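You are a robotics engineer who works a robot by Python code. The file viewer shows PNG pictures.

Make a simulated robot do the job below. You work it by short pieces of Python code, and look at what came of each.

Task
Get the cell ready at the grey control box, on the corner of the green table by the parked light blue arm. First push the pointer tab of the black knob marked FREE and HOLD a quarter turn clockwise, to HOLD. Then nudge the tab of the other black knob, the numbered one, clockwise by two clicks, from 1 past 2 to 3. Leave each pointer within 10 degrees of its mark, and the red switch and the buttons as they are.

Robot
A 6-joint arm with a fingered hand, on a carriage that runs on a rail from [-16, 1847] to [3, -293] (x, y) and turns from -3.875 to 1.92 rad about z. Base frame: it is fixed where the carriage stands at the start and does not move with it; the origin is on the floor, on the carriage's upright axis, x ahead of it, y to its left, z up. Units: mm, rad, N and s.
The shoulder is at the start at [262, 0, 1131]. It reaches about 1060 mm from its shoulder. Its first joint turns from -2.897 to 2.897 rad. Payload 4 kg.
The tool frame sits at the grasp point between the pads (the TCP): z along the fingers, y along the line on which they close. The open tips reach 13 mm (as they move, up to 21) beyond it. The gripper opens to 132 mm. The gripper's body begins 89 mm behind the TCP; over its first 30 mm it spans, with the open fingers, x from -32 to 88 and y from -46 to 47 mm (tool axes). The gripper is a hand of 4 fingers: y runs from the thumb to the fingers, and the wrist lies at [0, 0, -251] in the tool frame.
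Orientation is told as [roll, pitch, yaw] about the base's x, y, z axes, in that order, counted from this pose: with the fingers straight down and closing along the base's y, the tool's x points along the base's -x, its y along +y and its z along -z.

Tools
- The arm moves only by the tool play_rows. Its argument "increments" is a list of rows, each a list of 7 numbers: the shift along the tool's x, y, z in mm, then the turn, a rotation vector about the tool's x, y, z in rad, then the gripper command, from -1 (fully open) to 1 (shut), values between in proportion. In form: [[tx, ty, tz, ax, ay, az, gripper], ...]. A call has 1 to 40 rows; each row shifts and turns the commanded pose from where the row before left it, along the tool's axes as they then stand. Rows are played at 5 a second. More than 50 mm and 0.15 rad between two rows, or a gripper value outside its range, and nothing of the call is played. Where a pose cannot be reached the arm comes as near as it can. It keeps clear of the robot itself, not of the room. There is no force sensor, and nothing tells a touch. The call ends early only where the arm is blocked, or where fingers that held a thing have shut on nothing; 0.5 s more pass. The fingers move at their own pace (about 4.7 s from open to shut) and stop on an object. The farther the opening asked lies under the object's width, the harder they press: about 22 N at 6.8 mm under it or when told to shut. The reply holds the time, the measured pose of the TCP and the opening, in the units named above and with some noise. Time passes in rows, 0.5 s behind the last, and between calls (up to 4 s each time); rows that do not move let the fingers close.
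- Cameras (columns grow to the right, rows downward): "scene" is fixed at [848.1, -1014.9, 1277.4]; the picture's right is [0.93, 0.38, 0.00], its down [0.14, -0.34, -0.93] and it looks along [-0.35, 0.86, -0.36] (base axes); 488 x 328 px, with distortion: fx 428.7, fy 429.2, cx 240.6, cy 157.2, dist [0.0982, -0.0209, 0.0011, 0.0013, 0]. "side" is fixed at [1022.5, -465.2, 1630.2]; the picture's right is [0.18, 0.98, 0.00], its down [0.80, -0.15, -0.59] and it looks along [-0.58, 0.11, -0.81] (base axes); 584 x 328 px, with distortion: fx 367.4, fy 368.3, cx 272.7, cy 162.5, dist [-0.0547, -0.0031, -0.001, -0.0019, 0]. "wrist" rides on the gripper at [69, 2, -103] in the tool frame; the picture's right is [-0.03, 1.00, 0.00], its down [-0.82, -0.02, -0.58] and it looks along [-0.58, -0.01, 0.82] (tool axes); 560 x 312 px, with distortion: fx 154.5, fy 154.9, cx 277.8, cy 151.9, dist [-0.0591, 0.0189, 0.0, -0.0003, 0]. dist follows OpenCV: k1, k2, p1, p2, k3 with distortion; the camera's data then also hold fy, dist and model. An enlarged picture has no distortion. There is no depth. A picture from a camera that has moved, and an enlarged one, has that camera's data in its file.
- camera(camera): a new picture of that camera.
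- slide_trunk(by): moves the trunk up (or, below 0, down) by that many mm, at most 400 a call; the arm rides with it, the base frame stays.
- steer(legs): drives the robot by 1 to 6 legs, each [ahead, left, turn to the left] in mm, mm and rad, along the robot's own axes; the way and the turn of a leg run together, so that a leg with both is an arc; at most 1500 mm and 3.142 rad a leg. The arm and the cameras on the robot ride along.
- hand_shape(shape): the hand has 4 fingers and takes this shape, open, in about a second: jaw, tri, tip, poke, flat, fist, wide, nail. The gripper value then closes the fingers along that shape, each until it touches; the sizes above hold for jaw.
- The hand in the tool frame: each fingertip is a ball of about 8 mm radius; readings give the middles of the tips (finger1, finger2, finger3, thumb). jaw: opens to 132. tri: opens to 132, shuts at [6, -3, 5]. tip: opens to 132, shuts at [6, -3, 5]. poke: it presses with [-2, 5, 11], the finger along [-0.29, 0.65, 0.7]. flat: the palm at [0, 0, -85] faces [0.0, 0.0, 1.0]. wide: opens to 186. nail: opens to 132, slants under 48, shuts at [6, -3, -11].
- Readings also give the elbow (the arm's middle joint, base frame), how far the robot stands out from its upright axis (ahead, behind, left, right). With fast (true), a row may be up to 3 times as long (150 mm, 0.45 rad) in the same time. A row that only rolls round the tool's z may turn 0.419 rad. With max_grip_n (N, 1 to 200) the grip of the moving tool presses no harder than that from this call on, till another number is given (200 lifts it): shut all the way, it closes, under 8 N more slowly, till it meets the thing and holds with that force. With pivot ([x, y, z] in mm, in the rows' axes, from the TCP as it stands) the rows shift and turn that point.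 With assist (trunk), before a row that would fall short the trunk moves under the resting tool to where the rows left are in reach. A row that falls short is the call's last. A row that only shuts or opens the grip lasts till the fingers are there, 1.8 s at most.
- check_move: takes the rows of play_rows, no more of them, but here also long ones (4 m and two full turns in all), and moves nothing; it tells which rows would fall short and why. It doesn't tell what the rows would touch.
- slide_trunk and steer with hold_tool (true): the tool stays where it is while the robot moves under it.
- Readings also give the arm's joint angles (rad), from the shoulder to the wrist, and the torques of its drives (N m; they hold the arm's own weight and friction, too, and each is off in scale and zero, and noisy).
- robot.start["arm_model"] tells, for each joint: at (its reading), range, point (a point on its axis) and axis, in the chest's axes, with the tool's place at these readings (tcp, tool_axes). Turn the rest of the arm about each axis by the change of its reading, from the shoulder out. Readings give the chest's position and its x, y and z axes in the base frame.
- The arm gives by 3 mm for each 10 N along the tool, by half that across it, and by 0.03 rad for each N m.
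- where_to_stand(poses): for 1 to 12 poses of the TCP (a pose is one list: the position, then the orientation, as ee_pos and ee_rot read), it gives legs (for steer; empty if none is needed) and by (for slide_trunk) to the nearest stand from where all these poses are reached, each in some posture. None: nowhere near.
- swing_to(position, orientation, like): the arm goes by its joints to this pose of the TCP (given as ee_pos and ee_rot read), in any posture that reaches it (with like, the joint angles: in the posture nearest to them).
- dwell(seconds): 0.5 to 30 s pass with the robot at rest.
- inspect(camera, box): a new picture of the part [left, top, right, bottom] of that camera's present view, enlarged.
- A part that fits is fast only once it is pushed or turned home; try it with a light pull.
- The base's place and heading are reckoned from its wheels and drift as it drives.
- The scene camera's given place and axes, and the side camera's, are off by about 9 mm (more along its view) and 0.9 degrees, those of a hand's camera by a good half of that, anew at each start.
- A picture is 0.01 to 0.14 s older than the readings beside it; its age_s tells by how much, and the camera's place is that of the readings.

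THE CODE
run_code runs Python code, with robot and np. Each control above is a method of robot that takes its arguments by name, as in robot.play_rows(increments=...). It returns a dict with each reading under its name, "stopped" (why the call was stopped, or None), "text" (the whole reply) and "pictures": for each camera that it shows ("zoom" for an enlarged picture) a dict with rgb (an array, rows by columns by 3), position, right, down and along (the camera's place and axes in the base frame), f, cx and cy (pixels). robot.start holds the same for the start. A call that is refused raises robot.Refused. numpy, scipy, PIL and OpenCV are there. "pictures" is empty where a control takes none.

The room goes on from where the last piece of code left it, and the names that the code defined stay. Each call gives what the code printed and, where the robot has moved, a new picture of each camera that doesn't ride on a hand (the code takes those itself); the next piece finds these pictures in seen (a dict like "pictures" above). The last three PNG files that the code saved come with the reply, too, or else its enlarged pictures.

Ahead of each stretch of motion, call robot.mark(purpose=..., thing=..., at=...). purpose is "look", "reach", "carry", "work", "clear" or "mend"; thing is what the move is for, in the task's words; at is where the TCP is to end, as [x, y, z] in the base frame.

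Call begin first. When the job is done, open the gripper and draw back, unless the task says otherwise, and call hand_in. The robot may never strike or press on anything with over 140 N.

Request:
begin()

```text
The code runs in /workdir/runs/start0.
t: 0.0
ee_pos: [395.3, -482.5, 1207.5]
ee_rot: [0.0, -0.001, 0.001]
width: 131.9
shape: jaw
fingertips: [[18.2, 73.2, 4.9], [-18.2, 73.8, 5.1], [-17.8, -74.2, 5.0], [18.0, -73.5, 5.3]]
joint angles: [1.302, 0.218, 0.0, 1.67, 0.0, 1.253, -2.873]
joint torques: [-0.36, -24.26, -0.29, -9.09, -0.14, -0.04, 0.1]
elbow: [298.9, -126.8, 1532.8]
trunk travel left (down, up): [-447.0, 181.0]
robot x, y, heading: [1.4, -1.8, 0.0]
stands out: [445.0, 300.0, 2078.0, 565.0]
chest position: [262.1, -1.0, 1131.7]
chest axes: [[1.0, 0.0, 0.0], [0.0, 1.0, 0.0], [0.0, 0.0, 1.0]]
at 0 s; pictures: scene, side
```

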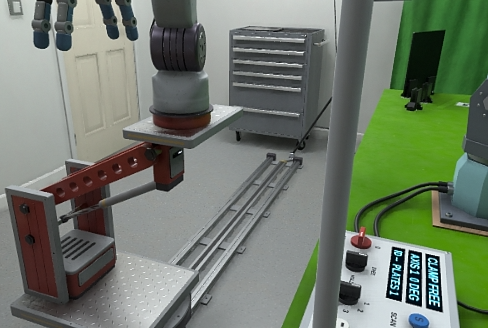

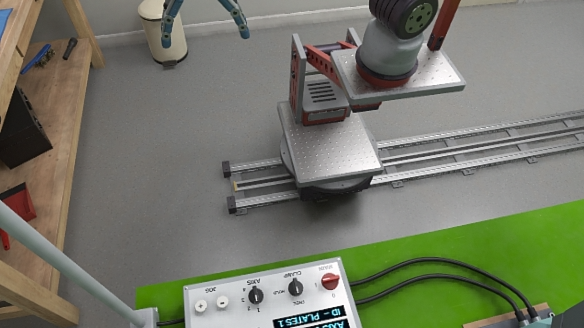

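```python
import json
from PIL import Image
print(robot.start.keys())
print(robot.start['arm_model'])
print(robot.start['text'])
a=robot.inspect(camera='side',box=[175,245,365,328])
b=robot.inspect(camera='scene',box=[320,220,470,328])
w=robot.camera(camera='wrist')
for n,r in (('a',a),('b',b)):
    p=r['pictures']['zoom']; print({k:v for k,v in p.items() if k!='rgb'},p['rgb'].shape)
    Image.fromarray(p['rgb']).save(n+'.png')
p=w['pictures']['wrist'];print({k:v for k,v in p.items() if k!='rgb'},p['rgb'].shape)
Image.fromarray(p['rgb']).save('w.png')
```

```text
dict_keys(['stopped', 'text', 't', 'ee_pos', 'ee_rot', 'width', 'shape', 'fingertips', 'joint angles', 'joint torques', 'elbow', 'trunk travel left (down, up)', 'robot x, y, heading', 'stands out', 'chest position', 'chest axes', 'pictures', 'arm_model'])
{'at': [1.30132, 0.21764, 0.0, 1.66993, 0.0, 1.25402, -2.87229], 'range': [[-2.86234, 2.86234], [-1.46608, 2.05949], [0.0, 0.0], [0.03491, 2.56563], [-2.86234, 2.86234], [-2.00713, 2.00713], [-3.00197, 3.00197]], 'point': [[0.0, 0.0, -162.5], [0.0, 0.0, 0.0], [7.3, -26.5, 124.2], [34.8, -125.9, 405.3], [68.5, -248.2, 405.9], [133.2, -482.4, 326.3], [133.2, -482.4, 256.3]], 'axis': [[0.0, 0.0, -1.0], [0.9639, 0.2662, 0.0], [0.0, 0.0, 0.0], [0.9639, 0.2662, 0.0], [0.2529, -0.916, -0.3115], [0.9639, 0.2662, -0.0001], [0.0, -0.0001, -1.0]], 'slides': [False, False, False, False, False, False, False], 'tcp': [133.2, -482.4, 75.0], 'tool_axes': [[-1.0, -0.0001, 0.0], [-0.0001, 1.0, -0.0001], [0.0, -0.0001, -1.0]]}
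t: 0.0
ee_pos: [395.3, -482.5, 1207.5]
ee_rot: [0.0, -0.001, 0.001]
width: 131.9
shape: jaw
fingertips: [[18.2, 73.2, 4.9], [-18.2, 73.8, 5.1], [-17.8, -74.2, 5.0], [18.0, -73.5, 5.3]]
joint angles: [1.302, 0.218, 0.0, 1.67, 0.0, 1.253, -2.873]
joint torques: [-0.36, -24.26, -0.29, -9.09, -0.14, -0.04, 0.1]
elbow: [298.9, -126.8, 1532.8]
trunk travel left (down, up): [-447.0, 181.0]
robot x, y, heading: [1.4, -1.8, 0.0]
stands out: [445.0, 300.0, 2078.0, 565.0]
chest position: [262.1, -1.0, 1131.7]
chest axes: [[1.0, 0.0, 0.0], [0.0, 1.0, 0.0], [0.0, 0.0, 1.0]]
{'position': array([1022.5, -465.2, 1630.2]), 'right': array([0.1794, 0.9838, 0.    ]), 'down': array([ 0.797 , -0.1453, -0.5863]), 'along': array([-0.5768,  0.1052, -0.8101]), 'f': 1111.0, 'cx': 299.3, 'cy': -215.5, 'age_s': 0.097} (327, 584, 3)
{'position': array([  848.1, -1014.9,  1277.4]), 'right': array([0.9252, 0.3796, 0.    ]), 'down': array([ 0.138 , -0.3363, -0.9316]), 'along': array([-0.3536,  0.8619, -0.3635]), 'f': 1318.1, 'cx': -218.4, 'cy': -187.3, 'age_s': 0.109} (327, 488, 3)
{'position': array([ 327.3, -480.5, 1310.3]), 'right': array([ 0.0241,  0.9997, -0.0024]), 'down': array([ 0.816 , -0.0183,  0.5778]), 'along': array([ 0.5775, -0.0158, -0.8163]), 'f': 154.5, 'cx': 277.8, 'cy': 151.9, 'fy': 154.9, 'dist': array([-0.0591,  0.0189,  0.    , -0.0003,  0.    ]), 'model': 'radial', 'age_s': 0.101} (312, 560, 3)
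at 0 s; pictures: a.png, b.png, w.png
```

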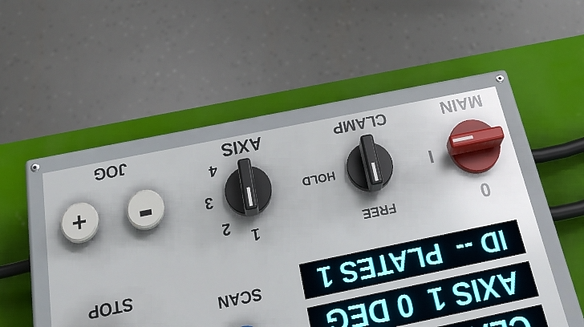

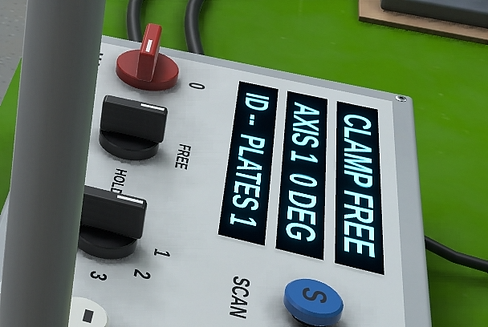

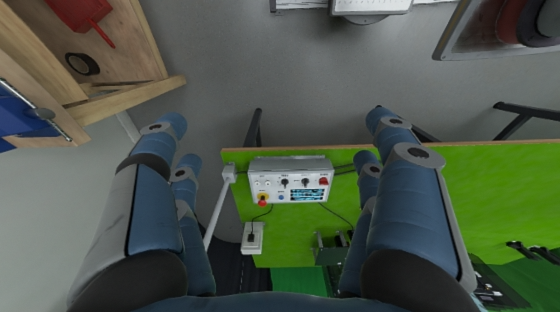

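```python
Z={}
def zoom(cam,box,name,scale=2):
    r=robot.inspect(camera=cam,box=box); p=r['pictures']['zoom']; Z[name]=p
    im=Image.fromarray(p['rgb']); im=im.resize((im.width*scale,im.height*scale),Image.LANCZOS); im.save(name+'.png')
    print(name,{k:v for k,v in p.items() if k!='rgb'},p['rgb'].shape)
    return p
zoom('side',[235,255,350,320],'s1')
zoom('scene',[325,228,425,312],'c1')
zoom('wrist',[243,152,339,212],'w1')
```

```text
s1 {'position': array([1022.5, -465.2, 1630.2]), 'right': array([0.1794, 0.9838, 0.    ]), 'down': array([ 0.797 , -0.1453, -0.5863]), 'along': array([-0.5768,  0.1052, -0.8101]), 'f': 1800.9, 'cx': 192.3, 'cy': -454.6, 'age_s': 0.097} (327, 584, 3)
c1 {'position': array([  848.1, -1014.9,  1277.4]), 'right': array([0.9252, 0.3796, 0.    ]), 'down': array([ 0.138 , -0.3363, -0.9316]), 'along': array([-0.3536,  0.8619, -0.3635]), 'f': 1695.1, 'cx': -276.9, 'cy': -273.6, 'age_s': 0.109} (327, 488, 3)
w1 {'position': array([ 327.3, -480.5, 1310.3]), 'right': array([ 0.0241,  0.9997, -0.0024]), 'down': array([ 0.816 , -0.0183,  0.5778]), 'along': array([ 0.5775, -0.0158, -0.8163]), 'f': 790.8, 'cx': 210.5, 'cy': -0.6, 'age_s': 0.101} (312, 560, 3)
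at 0 s; pictures: s1.png, c1.png, w1.png
```

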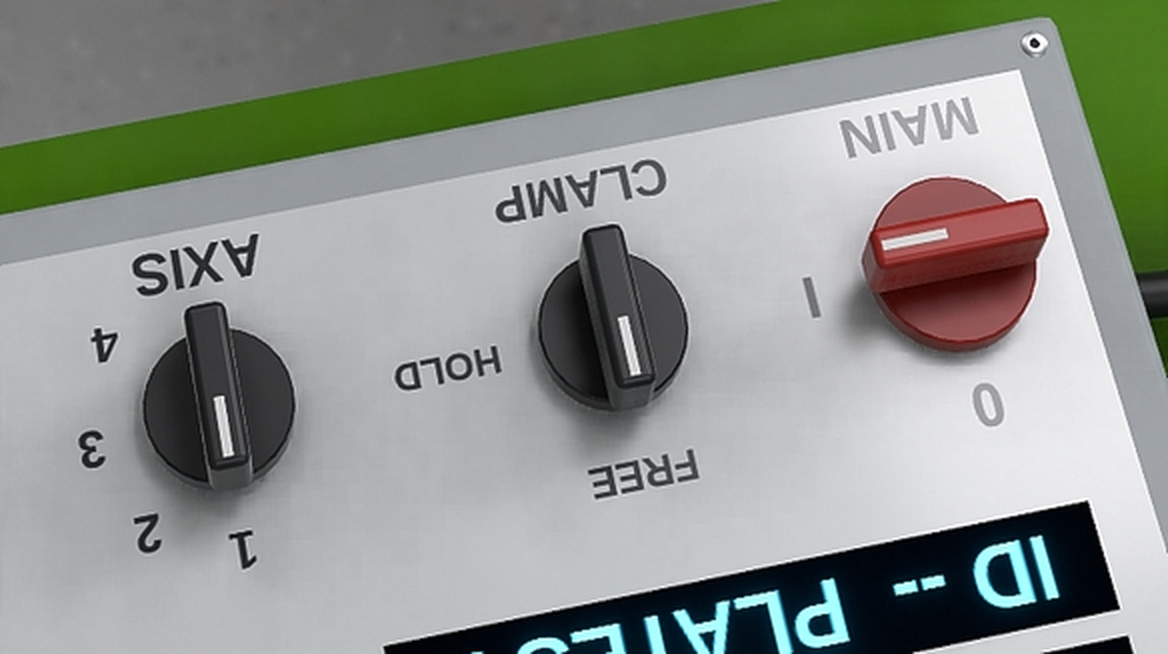

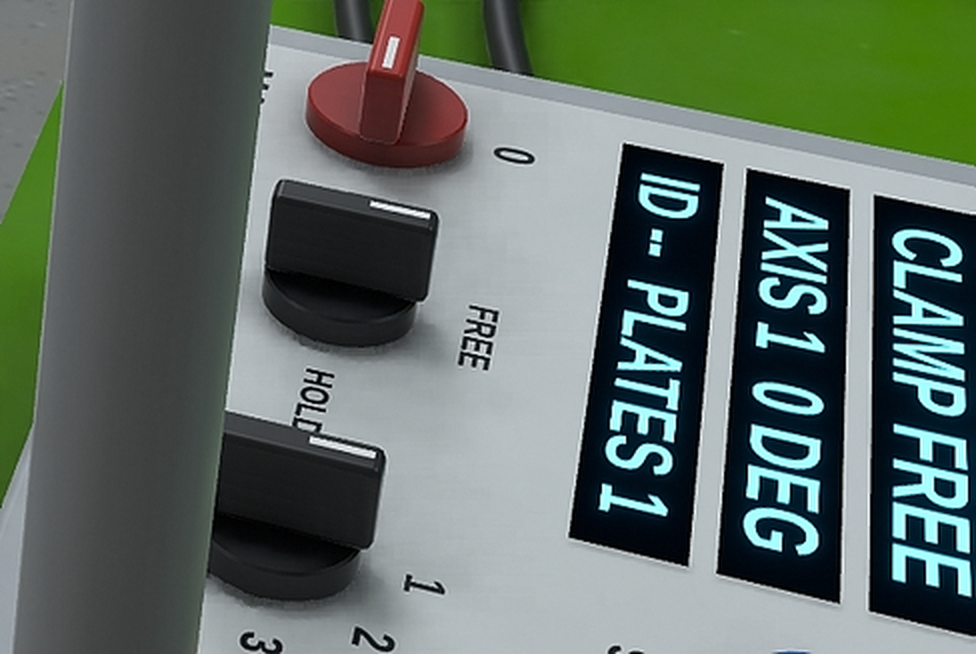

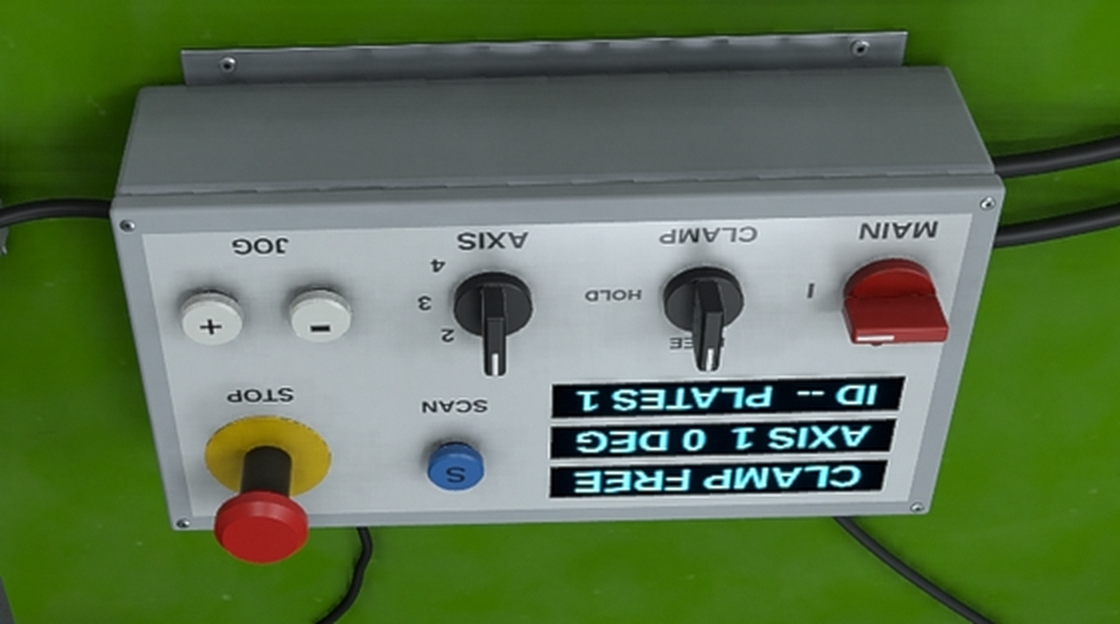

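```python
from scipy.optimize import least_squares
from scipy.spatial.transform import Rotation as Rot
obs={
's1':dict(Ci=(624,317),Co=(631,376),Ai=(219,396),Ao=(227,457),Mi=(947,233),Mo=(882,245),scr=(1034,43),n0=(988,404),n1=(244,549),n2=(147,533),n3=(91,449),n4=(104,345),FREE=(644,474),HOLD=(447,368),d1=(1089,502),d2=(1119,608),d3=(384,646),nI=(811,297)),
'c1':dict(Ci=(371,205),Co=(430,216),Ai=(310,440),Ao=(376,453),Mi=(394,38),Mo=(389,67),n0=(514,156),n1=(424,586),n2=(373,637),n3=(261,642),FREE=(478,338),d1=(623,143),d2=(724,163),d3=(569,537),d4=(688,567)),
'w1':dict(Ci=(709,348),Co=(710,369),Ai=(495,354),Ao=(495,374),Mi=(893,338),Mo=(857,339),n2=(447,335),n3=(424,303),n4=(437,265),d1=(905,376),d2=(898,410),d3=(553,384),d4=(552,419),scr=(988,203),HOLD=(613,295),nI=(811,290)),
}
camof={'s1':'side','c1':'scene','w1':'wrist'}
def camR(p): return np.array([p['right'],p['down'],p['along']])
def proj(p,X,d=np.zeros(6),s=2):
    R=camR(p); c=(np.atleast_2d(X)-p['position'])@R.T
    c=Rot.from_rotvec(d[3:]).apply(c-d[:3])
    uv=np.stack([p['f']*c[:,0]/c[:,2]+p['cx'],p['f']*c[:,1]/c[:,2]+p['cy']],1)
    return (uv+0.5)*s-0.5
def bundle(obs):
    names=sorted({k for o in obs.values() for k in o if sum(k in oo for oo in obs.values())>1})
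    cams=['side','scene','wrist']
    sig={'side':[5,5,8,.009,.009,.009],'scene':[5,5,8,.009,.009,.009],'wrist':[3,3,4,.005,.005,.005]}
    def res(x):
        D={c:x[6*i:6*i+6] for i,c in enumerate(cams)}; P=dict(zip(names,x[18:].reshape(-1,3)))
        r=[D[c]/sig[c] for c in cams]
        for im,o in obs.items():
            ks=[k for k in o if k in P]
            r.append(((proj(Z[im],np.array([P[k] for k in ks]),D[camof[im]])-np.array([o[k] for k in ks]))/1.5).ravel())
        return np.concatenate(r)
    x0=np.r_[np.zeros(18),np.tile([800,-400,850],len(names))]
    s=least_squares(res,x0,x_scale='jac')
    return dict(zip(names,s.x[18:].reshape(-1,3))),{c:s.x[6*i:6*i+6] for i,c in enumerate(cams)},s
np.set_printoptions(precision=3,suppress=True)
P,D,s=bundle(obs)
for k in P: print(k,P[k].round(1))
print(D,np.sqrt(np.mean(s.fun**2)))
pl=np.array([P[k] for k in ['n0','n1','n2','n3','n4','FREE','HOLD','d1','d2','d3','d4','nI']])
u,sv,vt=np.linalg.svd(pl-pl.mean(0));print(vt,sv)
zoom('wrist',[180,130,360,270],'w2')
zoom('side',[0,170,280,328],'s2')
zoom('scene',[200,0,488,328],'c2')
```

```text
Ai [ 801.9 -463.9  877.9]
Ao [ 814.1 -464.   878.4]
Ci [ 801.1 -379.   877.5]
Co [ 813.2 -379.6  878.2]
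FREE [ 826.  -378.7  851.1]
HOLD [ 797.2 -415.2  851.9]
Mi [ 796.4 -308.2  877.8]
Mo [ 796.8 -322.4  878.2]
d1 [ 848.3 -289.   851.6]
d2 [ 869.9 -289.1  852. ]
d3 [ 849.6 -438.4  851.8]
d4 [ 871.5 -438.6  851.9]
n0 [ 825.3 -304.   851.3]
n1 [ 825.7 -463.5  851.4]
n2 [ 819.  -482.8  852.3]
n3 [ 800.1 -492.   852.1]
n4 [ 779.1 -486.4  851.6]
nI [ 796.6 -335.2  851.4]
scr [ 750.7 -271.9  851.3]
{'side': array([-0.256, -1.34 , -1.358, -0.001,  0.004, -0.004]), 'scene': array([ 0.542, -1.148, -1.368, -0.003, -0.003,  0.01 ]), 'wrist': array([-0.002, -0.435,  1.396, -0.004,  0.   , -0.   ])} 0.40780188241338416
[[ 0.166  0.986 -0.002]
 [ 0.986 -0.166  0.005]
 [ 0.005 -0.002 -1.   ]] [264.915  89.169   0.98 ]
w2 {'position': array([ 327.3, -480.5, 1310.3]), 'right': array([ 0.024,  1.   , -0.002]), 'down': array([ 0.816, -0.018,  0.578]), 'along': array([ 0.578, -0.016, -0.816]), 'f': 331.9, 'cx': 297.4, 'cy': 47.8, 'age_s': 0.101} (312, 560, 3)
s2 {'position': array([1022.5, -465.2, 1630.2]), 'right': array([0.179, 0.984, 0.   ]), 'down': array([ 0.797, -0.145, -0.586]), 'along': array([-0.577,  0.105, -0.81 ]), 'f': 725.3, 'cx': 565.8, 'cy': -14.9, 'age_s': 0.097} (327, 584, 3)
c2 {'position': array([  848.1, -1014.9,  1277.4]), 'right': array([0.925, 0.38 , 0.   ]), 'down': array([ 0.138, -0.336, -0.932]), 'along': array([-0.354,  0.862, -0.363]), 'f': 434.6, 'cx': 232.7, 'cy': 157.2, 'age_s': 0.109} (327, 488, 3)
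at 0 s; pictures: w2.png, s2.png, c2.png
```

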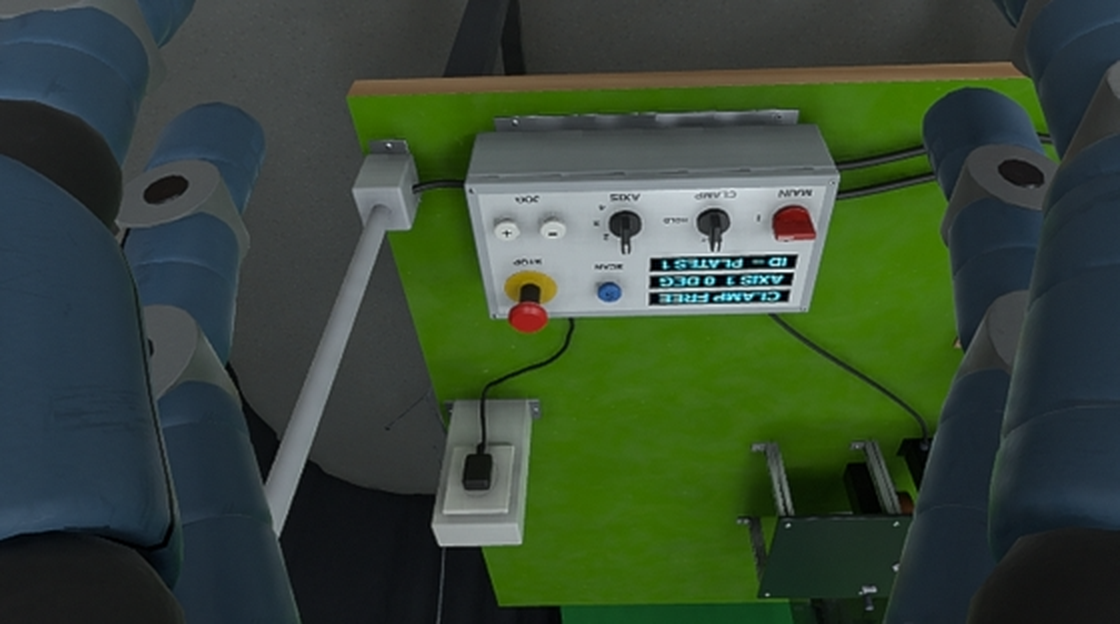

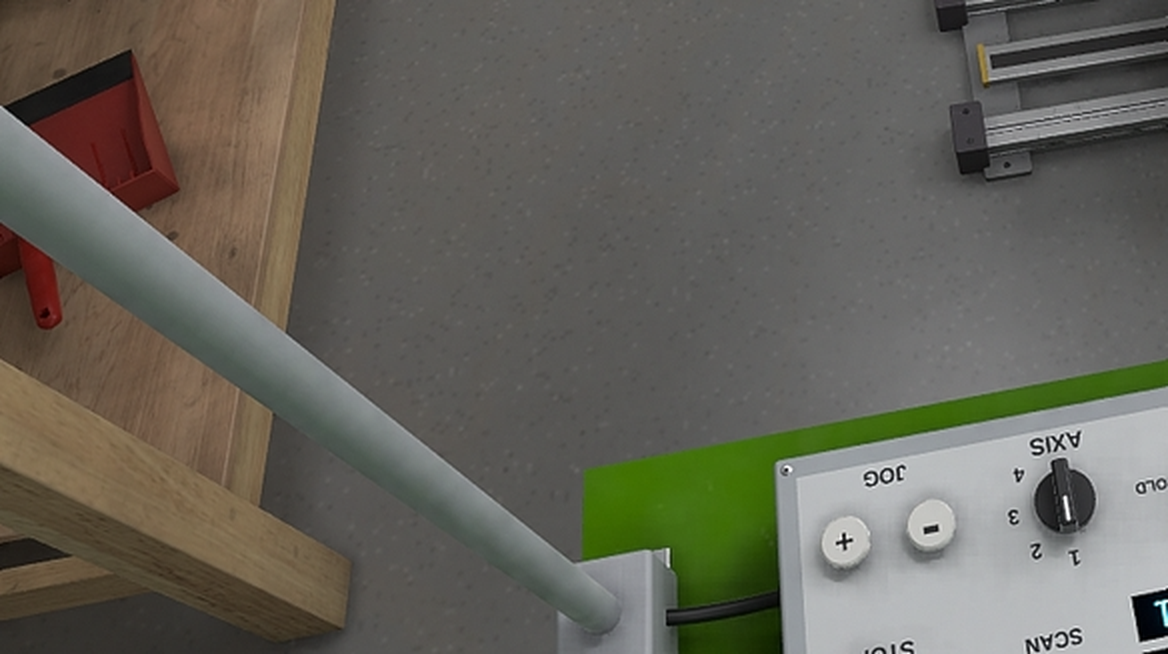

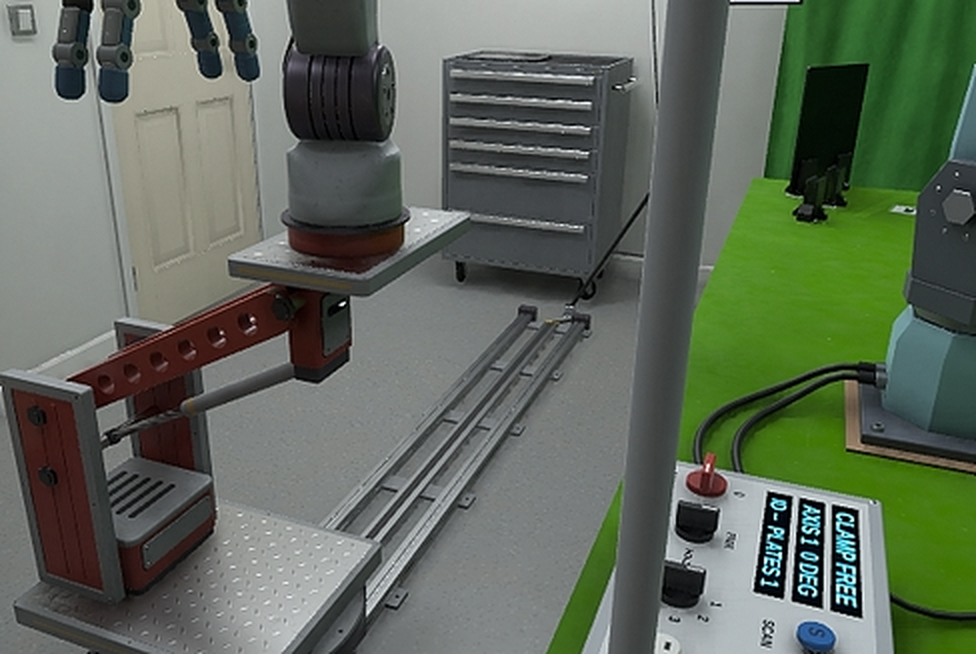

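```python
import cv2
from PIL import ImageDraw
def back(p,uv,z,d=np.zeros(6),s=2):
    u=(np.array(uv,float)+0.5)/s-0.5
    r=np.array([(u[0]-p['cx'])/p['f'],(u[1]-p['cy'])/p['f'],1])
    r=Rot.from_rotvec(d[3:]).inv().apply(r)@camR(p); o=p['position']+d[:3]@camR(p)
    return o+r*(z-o[2])/r[2]
def rect(p,c,z,d=np.zeros(6),half=(40,40),k=8,grid=True):
    # top view: image right = -y, image up = +x
    W,H=int(2*half[1]*k),int(2*half[0]*k)
    U,V=np.meshgrid(np.arange(W),np.arange(H))
    X=np.stack([c[0]+half[0]-V/k,c[1]+half[1]-U/k,np.full(U.shape,z)],-1).reshape(-1,3)
    uv=proj(p,X,d,1).reshape(H,W,2).astype(np.float32)
    im=cv2.remap(p['rgb'],uv[...,0],uv[...,1],cv2.INTER_CUBIC)
    im=(255*(im/255.)**0.7).astype(np.uint8)
    im=Image.fromarray(im); dr=ImageDraw.Draw(im)
    if grid:
        for a in range(-half[0],half[0]+1,10):
            for b in range(-half[1],half[1]+1,10):
                u,v=(half[1]+b)*k,(half[0]+a)*k; dr.ellipse([u-1.5,v-1.5,u+1.5,v+1.5],fill=(255,0,0) if (a or b) else (0,255,0))
    return im
def cat(ims,cols):
    w,h=ims[0].size; o=Image.new('RGB',(w*cols,h*((len(ims)+cols-1)//cols)))
    for i,m in enumerate(ims): o.paste(m,((i%cols)*w,(i//cols)*h))
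    return o
C=np.array([797.3,-379.]);A=np.array([798,-464.])
cat([rect(Z['s1'],c,z,D['side'],k=6) for c in (C,A) for z in (878,858,851.7)],3).save('r.png')
print('pole',back(Z['s2'],(592,610),830,D['side']),back(Z['w2'],(380,213),830,D['wrist']))
for z in (800,820,840): print(z,back(Z['s2'],(592,610),z,D['side']),back(Z['w2'],(380,213),z,D['wrist']))
for n,uv,z in (('jog-',(320,312),852),('jog+',(212,314),852),('stop',(268,456),852),('scan',(455,458),852)):
    print(n,back(Z['w1'],uv,z,D['wrist']))
for z in (890,900,910): print('stoptop',back(Z['w1'],(261,533),z,D['wrist']))
for z in (855,857,859,861): print('tab foot', back(Z['c1'],(424,301),z,D['scene']), back(Z['c1'],(266,268),z,D['scene']))
zoom('scene',[300,0,420,80],'c3')
zoom('wrist',[120,170,300,312],'w3')
```

```text
pole [ 800.137 -714.025  830.   ] [ 802.845 -710.088  830.   ]
800 [ 791.833 -723.325  800.   ] [ 832.606 -724.469  800.   ]
820 [ 797.369 -717.125  820.   ] [ 812.765 -714.882  820.   ]
840 [ 802.906 -710.926  840.   ] [ 792.925 -705.294  840.   ]
jog- [ 804.176 -534.808  852.   ]
jog+ [ 804.371 -579.215  852.   ]
stop [ 894.087 -563.382  852.   ]
scan [ 897.215 -480.591  852.   ]
stoptop [ 896.932 -563.474  890.   ]
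stoptop [ 883.345 -561.494  900.   ]
stoptop [ 869.758 -559.513  910.   ]
tab foot [ 814.076 -375.534  855.   ] [ 781.128 -376.668  855.   ]
tab foot [ 814.24  -378.553  857.   ] [ 781.448 -379.682  857.   ]
tab foot [ 814.405 -381.572  859.   ] [ 781.768 -382.695  859.   ]
tab foot [ 814.569 -384.591  861.   ] [ 782.088 -385.709  861.   ]
c3 {'position': array([  848.1, -1014.9,  1277.4]), 'right': array([0.925, 0.38 , 0.   ]), 'down': array([ 0.138, -0.336, -0.932]), 'along': array([-0.354,  0.862, -0.363]), 'f': 1771.2, 'cx': -240.1, 'cy': 640.2, 'age_s': 0.109} (327, 488, 3)
w3 {'position': array([ 327.3, -480.5, 1310.3]), 'right': array([ 0.024,  1.   , -0.002]), 'down': array([ 0.816, -0.018,  0.578]), 'along': array([ 0.578, -0.016, -0.816]), 'f': 323.0, 'cx': 428.3, 'cy': -38.0, 'age_s': 0.101} (312, 560, 3)
at 0 s; pictures: r.png, c3.png, w3.png
```

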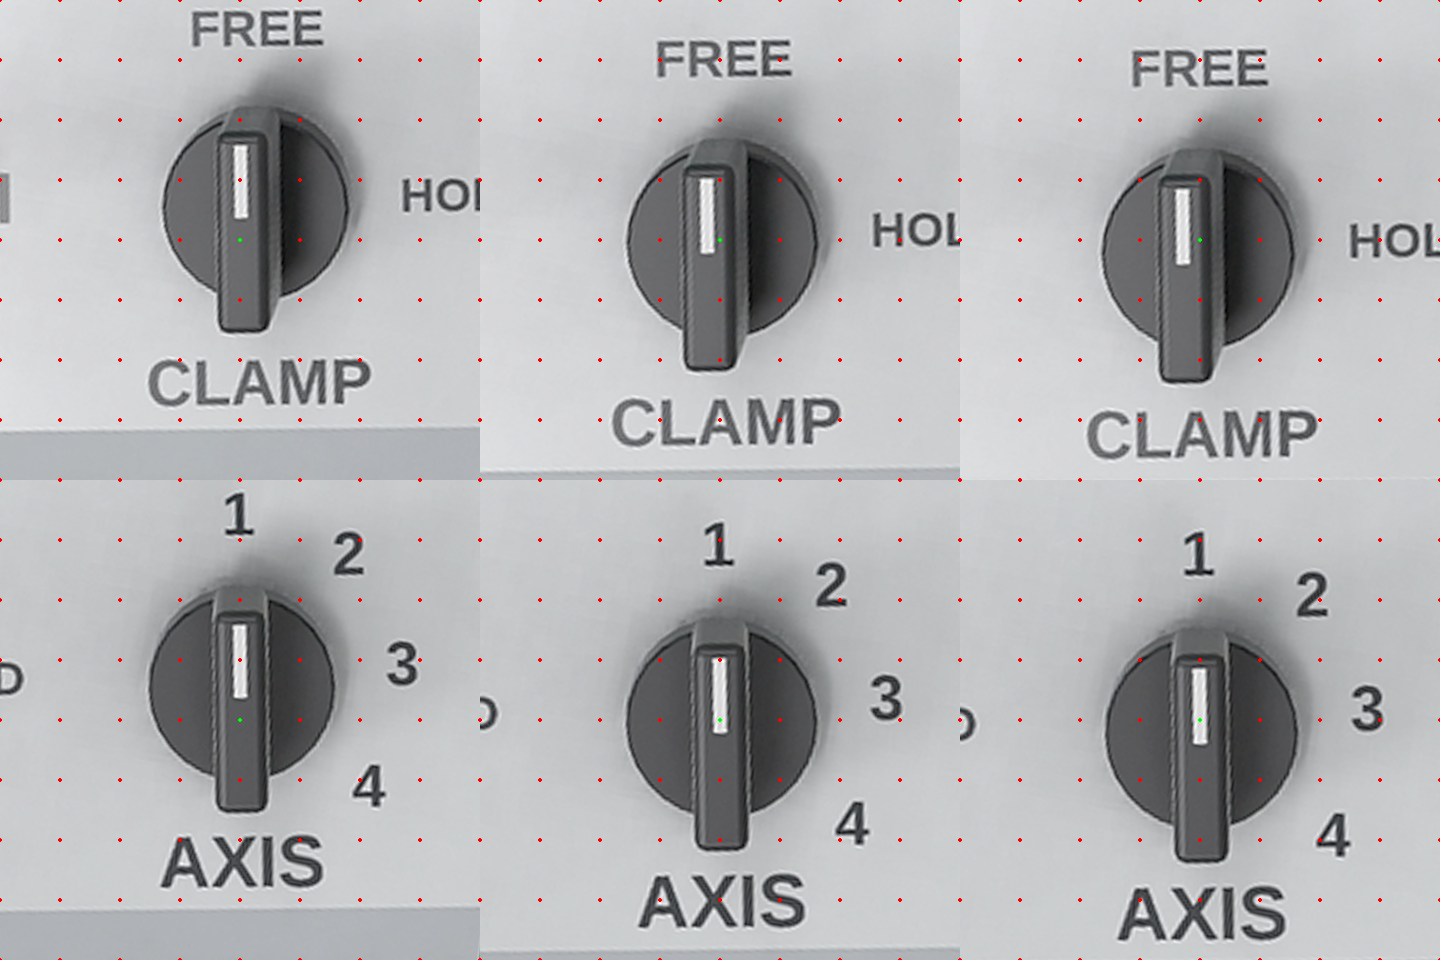

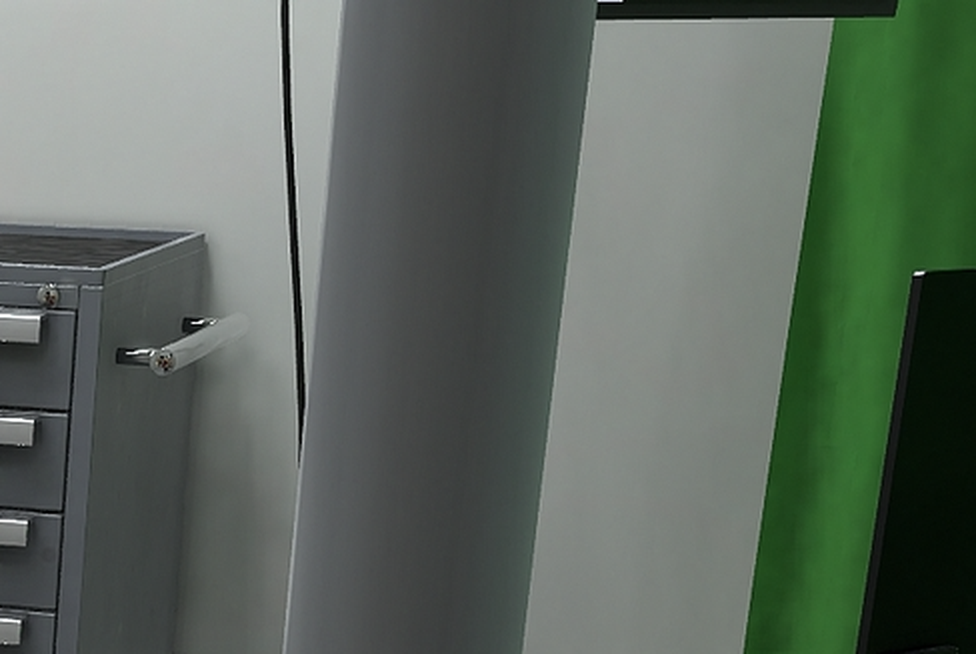

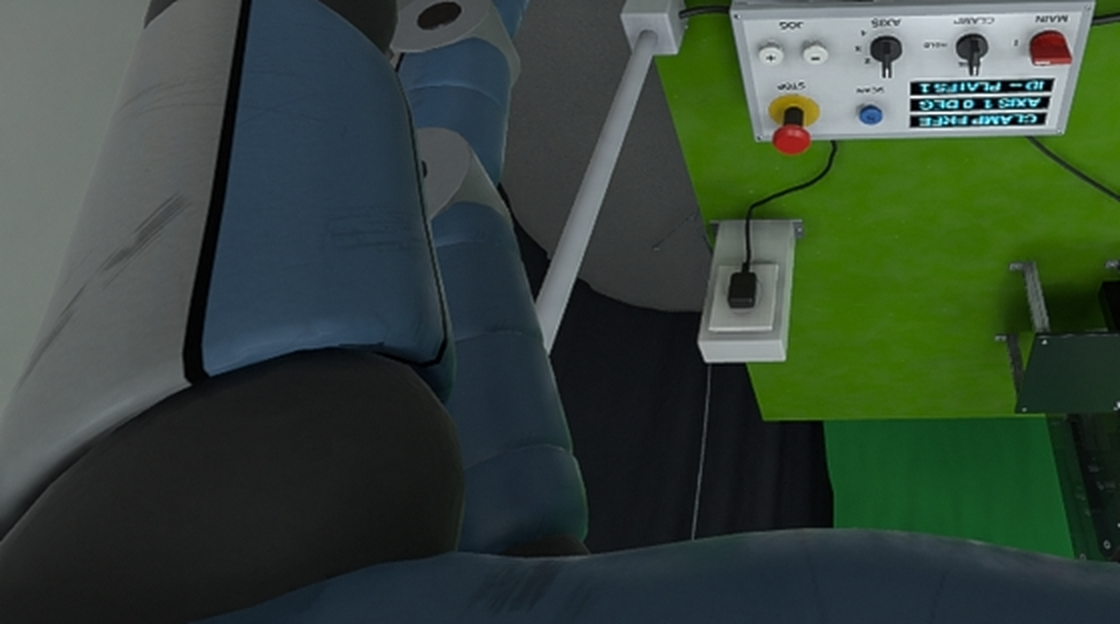

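```python
robot.mark(purpose='reach',thing='pointer tab of the black knob marked FREE and HOLD',at=[810,-360,875])
r=robot.hand_shape(shape='poke');print(r['text'])
w=robot.camera(camera='wrist');p=w['pictures']['wrist'];Z['w4']=p
Image.fromarray(p['rgb']).resize((1120,624),Image.LANCZOS).save('w4.png')
zoom('scene',[10,0,160,90],'c4')
zoom('side',[140,0,280,70],'s4')
```

```text
t: 1.6
ee_pos: [395.3, -482.5, 1207.5]
ee_rot: [0.0, -0.001, 0.001]
width: 0.0
shape: poke
fingertips: [[17.8, 12.0, -30.0], [-17.6, 8.9, -30.7], [-18.2, -10.1, -31.1], [0.9, -1.0, 4.9]]
joint angles: [1.302, 0.218, 0.0, 1.67, 0.0, 1.255, -2.873]
joint torques: [-0.31, -24.43, -0.42, -8.9, -0.14, -0.03, 0.06]
elbow: [298.9, -126.8, 1532.8]
trunk travel left (down, up): [-447.0, 181.0]
robot x, y, heading: [1.4, -1.8, 0.0]
stands out: [445.0, 300.0, 2078.0, 552.0]
chest position: [262.1, -1.0, 1131.7]
chest axes: [[1.0, 0.0, 0.0], [0.0, 1.0, 0.0], [0.0, 0.0, 1.0]]
c4 {'position': array([  848.1, -1014.9,  1277.4]), 'right': array([0.925, 0.38 , 0.   ]), 'down': array([ 0.138, -0.336, -0.932]), 'along': array([-0.354,  0.862, -0.363]), 'f': 1438.5, 'cx': 754.7, 'cy': 533.5, 'age_s': 0.082} (327, 488, 3)
s4 {'position': array([1022.5, -465.2, 1630.2]), 'right': array([0.179, 0.984, 0.   ]), 'down': array([ 0.797, -0.145, -0.586]), 'along': array([-0.577,  0.105, -0.81 ]), 'f': 1509.6, 'cx': 553.2, 'cy': 692.0, 'age_s': 0.103} (327, 584, 3)
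at 2 s; pictures: scene, side, w4.png, c4.png, s4.png
```

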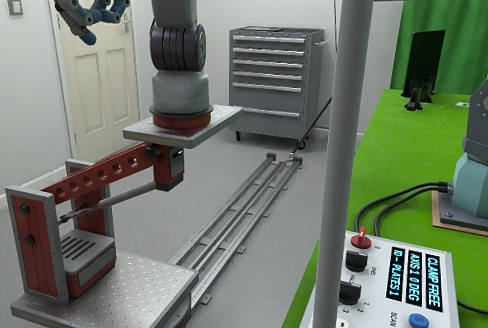

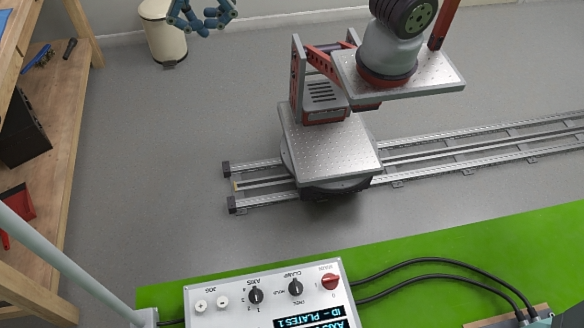

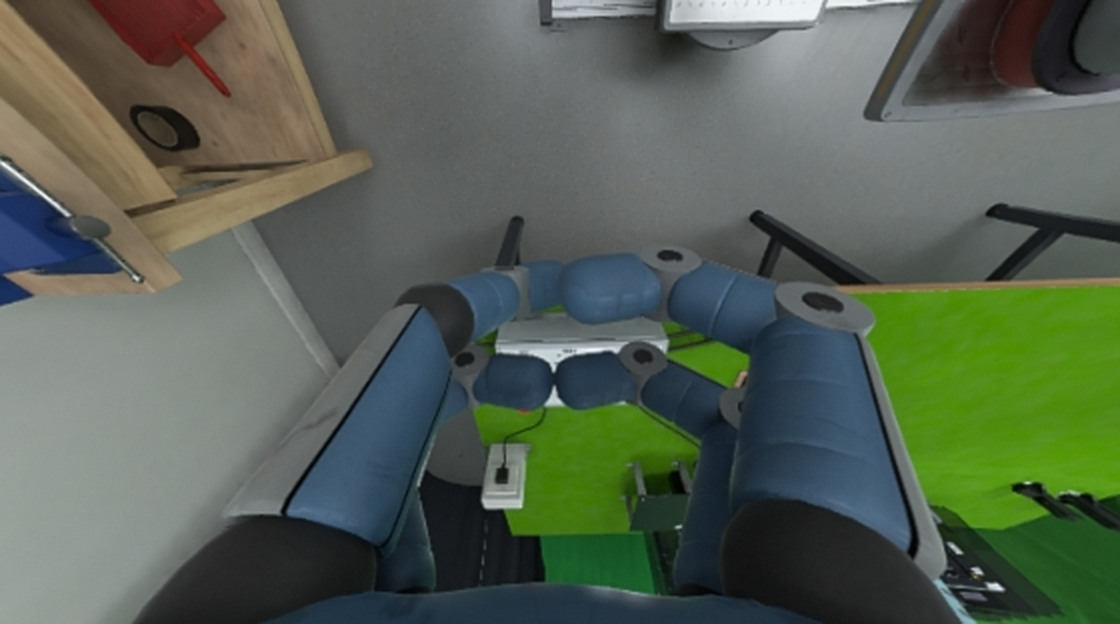

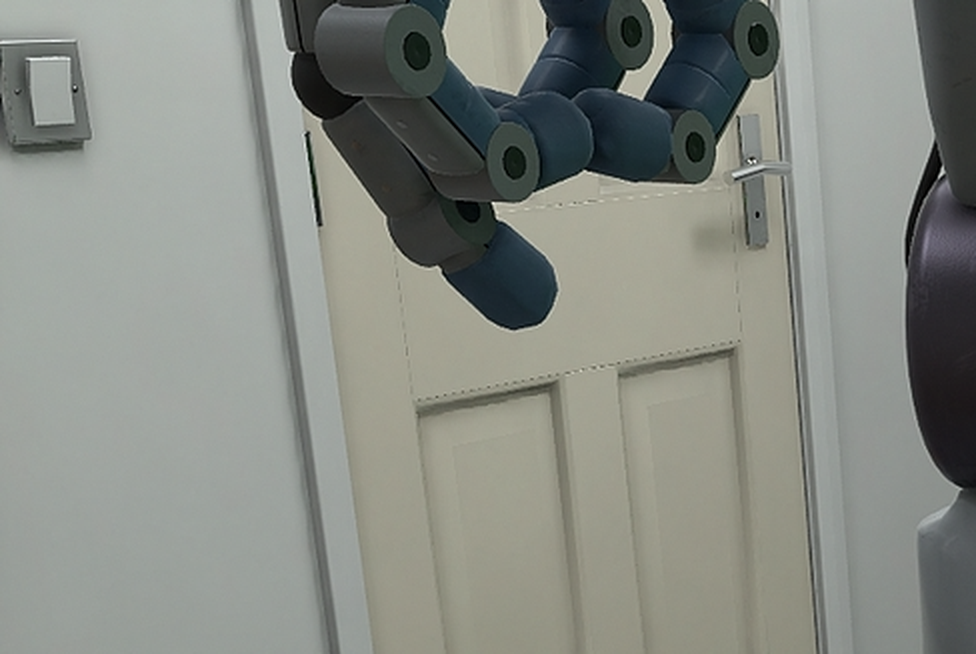

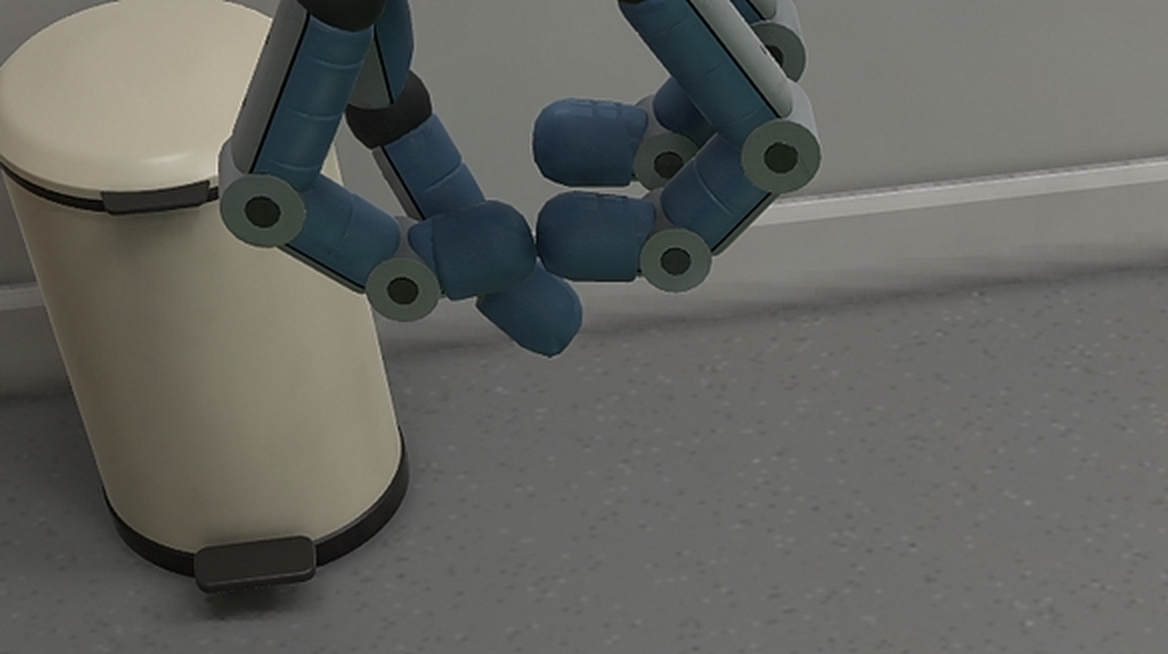

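```python
R0=np.diag([-1.,1,-1])
def Rof(rpy): return Rot.from_euler('xyz',rpy).as_matrix()@R0
TIP=np.array([0.6,-0.8,5.0])
last=r
def rows_for(poses,p,R,g=1):
    rows=[]
    for q,Q in poses:
        rows.append([*(R.T@(q-p)),*Rot.from_matrix(R.T@Q).as_rotvec(),g]); p,R=q,Q
    return [[float(x) for x in a] for a in rows]
RW=Rof([0,-0.30,0])
def tcp(tip,R=RW): return np.array(tip,float)-R@TIP
def overlay(name,rd,cam,rad=8):
    p=Z[name]; im=Image.open(name+'.png').convert('RGB'); dr=ImageDraw.Draw(im)
    R=Rof(rd['ee_rot'])
    for t in rd['fingertips']:
        X=np.array(rd['ee_pos'])+R@np.array(t); v=X-p['position']; v/=np.linalg.norm(v)
        a=np.cross(v,[0.3,0.2,1]);a/=np.linalg.norm(a);b=np.cross(v,a)
        th=np.linspace(0,2*np.pi,40)[:,None]
        uv=proj(p,X+rad*(np.cos(th)*a+np.sin(th)*b),D[cam]); dr.line([tuple(x) for x in uv],fill=(255,0,0))
    im.save(name+'_o.png')
overlay('c4',r,'scene');overlay('s4',r,'side')
zoom('wrist',[200,110,360,215],'w5');overlay('w5',r,'wrist')
r0=r
p0=np.array(r['ee_pos']);Rs=Rof(r['ee_rot'])
hover=tcp([768,-400,945])
N=18
ss=[(1-np.cos(np.pi*i/N))/2 for i in range(1,N+1)]
ctrl=np.array([700,-405,1110.])
poses=[((1-s)**2*p0+2*s*(1-s)*ctrl+s*s*hover,Rs@Rot.from_rotvec(s*Rot.from_matrix(Rs.T@RW).as_rotvec()).as_matrix()) for s in ss]
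rows1=rows_for(poses,p0,Rs)
print(np.linalg.norm(np.array(rows1)[:,:3],axis=1))
more=[(tcp(x),RW) for x in ([785,-399,871],[780,-379,871],[785,-367,871],[778,-370,900],[786,-484,900],[786,-484,871],[780,-464,871],[786,-452,871],[740,-452,1000])]
print(robot.check_move(increments=rows_for(poses+more,p0,Rs))['text'])
```

```text
w5 {'position': array([ 327.3, -480.6, 1310.3]), 'right': array([ 0.024,  1.   , -0.002]), 'down': array([ 0.816, -0.018,  0.578]), 'along': array([ 0.578, -0.016, -0.816]), 'f': 450.0, 'cx': 273.1, 'cy': 124.0, 'age_s': 0.107} (312, 560, 3)
[ 4.988 14.665 23.473 30.928 36.677 40.529 42.461 42.61  41.237 38.675
 35.271 31.325 27.047 22.545 17.849 12.954  7.868  2.64 ]
every row is in reach
fingertips at the last pose, as now bent (base frame): [[713.0, -439.0, 1027.0], [747.0, -442.0, 1038.0], [747.0, -461.0, 1038.0], [739.0, -452.0, 998.0]]
at 2 s; pictures: scene, side, s4_o.png, w5.png, w5_o.png
```

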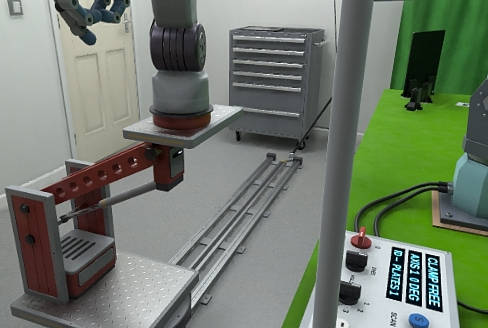

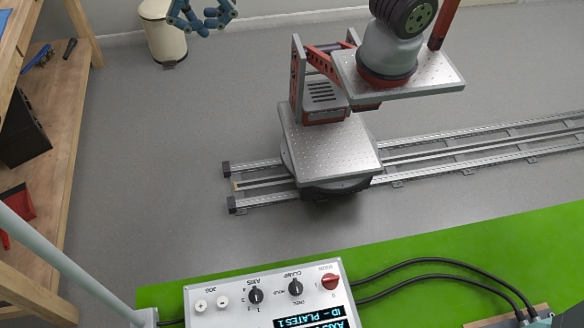

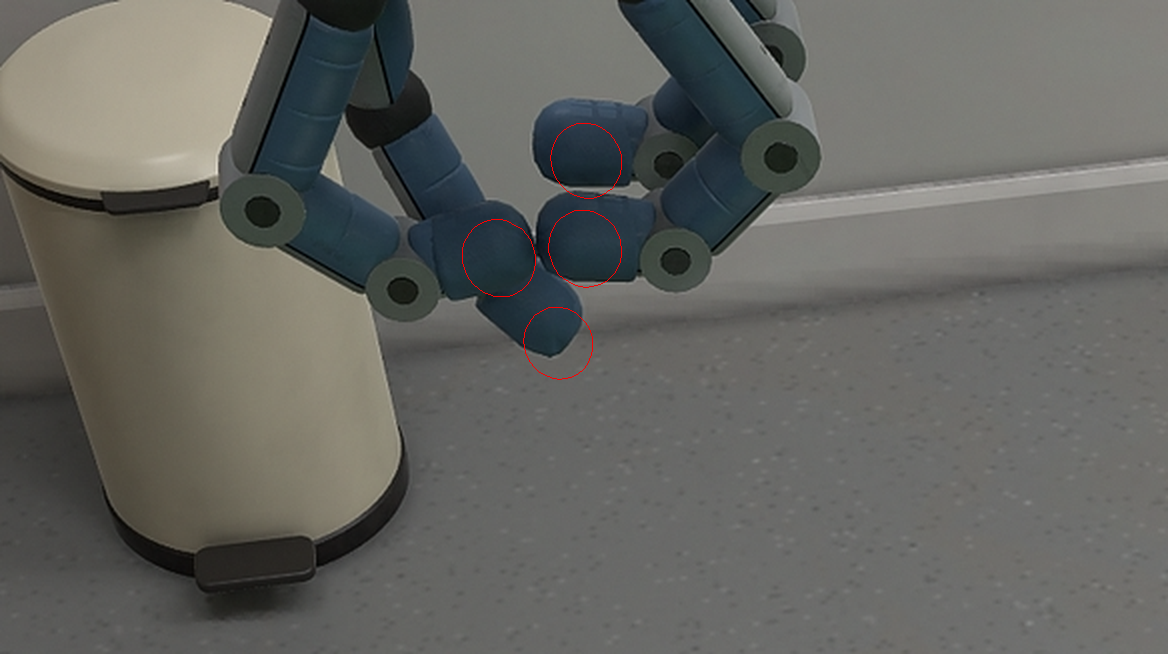

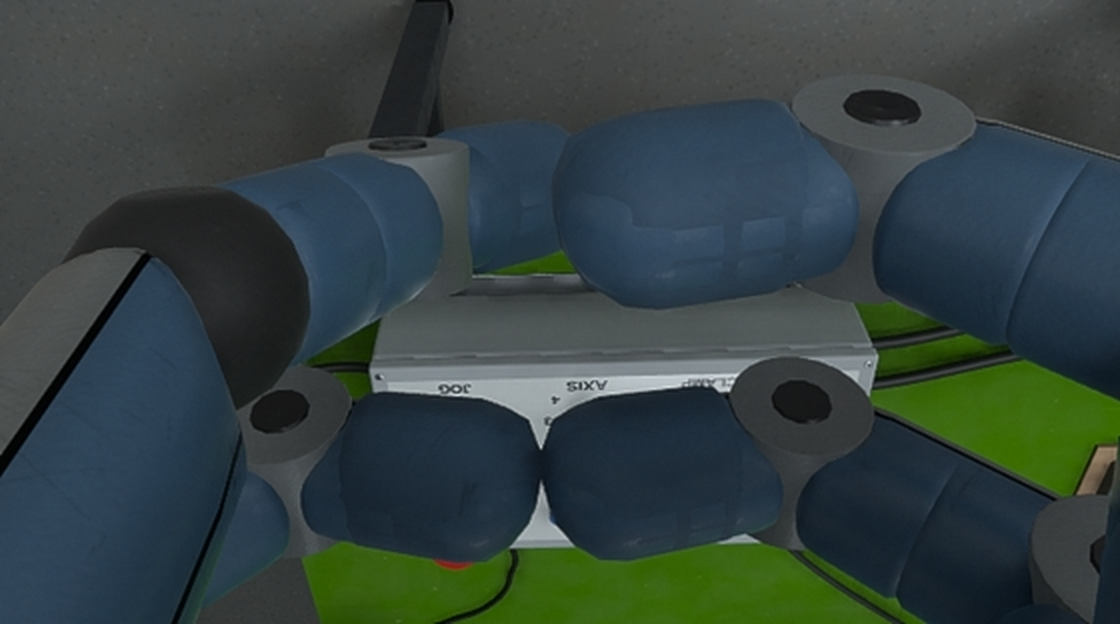

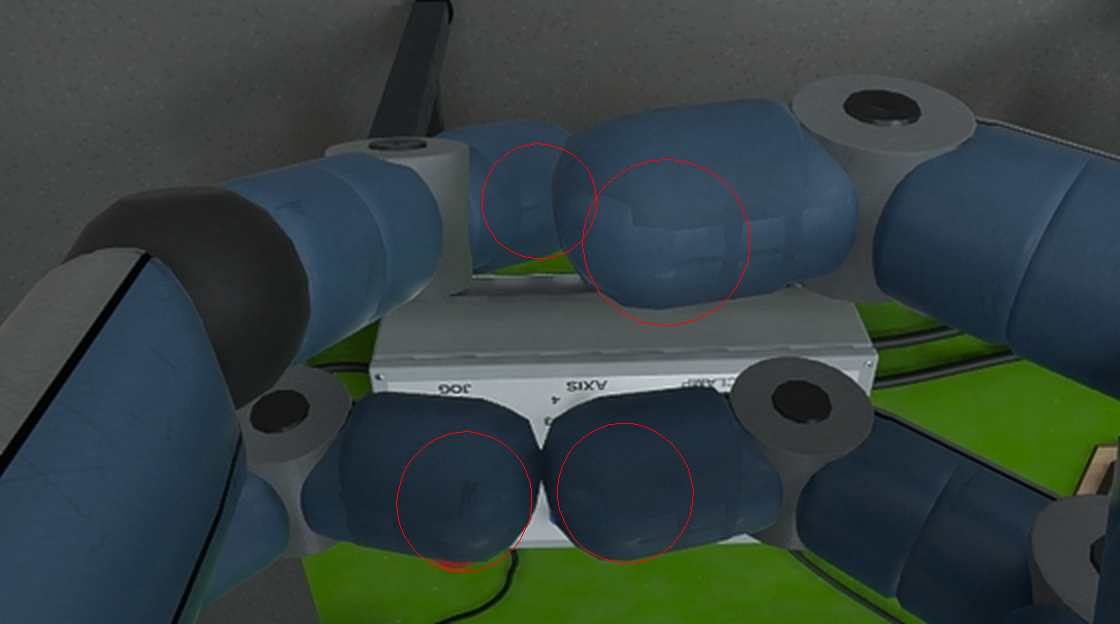

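```python
robot.mark(purpose='reach',thing='pointer tab of the black knob marked FREE and HOLD',at=[float(x) for x in tcp([785,-399,871])])
r=robot.play_rows(increments=rows1);print(r['text']);r1=r
w=robot.camera(camera='wrist');p=w['pictures']['wrist'];Z['w6']=p
Image.fromarray(p['rgb']).resize((1120,624),Image.LANCZOS).save('w6.png')
zoom('side',[225,225,365,328],'s6')
zoom('scene',[290,170,440,320],'c6')
```

```text
t: 5.5
ee_pos: [767.6, -400.9, 948.3]
ee_rot: [0.0, -0.294, 0.0]
width: 0.0
shape: poke
fingertips: [[18.3, 11.1, -33.1], [-18.0, 11.2, -32.8], [-18.2, -10.9, -32.4], [0.6, -0.1, 5.7]]
joint angles: [0.745, 0.688, 0.0, 1.693, 0.37, 0.572, -2.611]
joint torques: [-0.22, -38.31, -0.43, -7.49, 0.07, -0.2, 0.06]
elbow: [481.4, -202.9, 1434.1]
joints allow a turn about the tool's z of: [5.585, -0.349]
trunk travel left (down, up): [-447.0, 181.0]
robot x, y, heading: [1.4, -1.8, 0.0]
stands out: [790.0, 300.0, 2078.0, 524.0]
chest position: [262.2, -1.0, 1131.7]
chest axes: [[1.0, 0.0, -0.0001], [0.0, 1.0, 0.0], [0.0001, 0.0, 1.0]]
s6 {'position': array([1022.5, -465.2, 1630.2]), 'right': array([0.179, 0.984, 0.   ]), 'down': array([ 0.797, -0.145, -0.586]), 'along': array([-0.577,  0.105, -0.81 ]), 'f': 1139.1, 'cx': 220.6, 'cy': -194.0, 'age_s': 0.101} (327, 584, 3)
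c6 {'position': array([  848.1, -1014.9,  1277.4]), 'right': array([0.925, 0.38 , 0.   ]), 'down': array([ 0.138, -0.336, -0.932]), 'along': array([-0.354,  0.862, -0.363]), 'f': 951.2, 'cx': -26.5, 'cy': -27.6, 'age_s': 0.081} (327, 488, 3)
at 6 s; pictures: scene, side, w6.png, s6.png, c6.png
```

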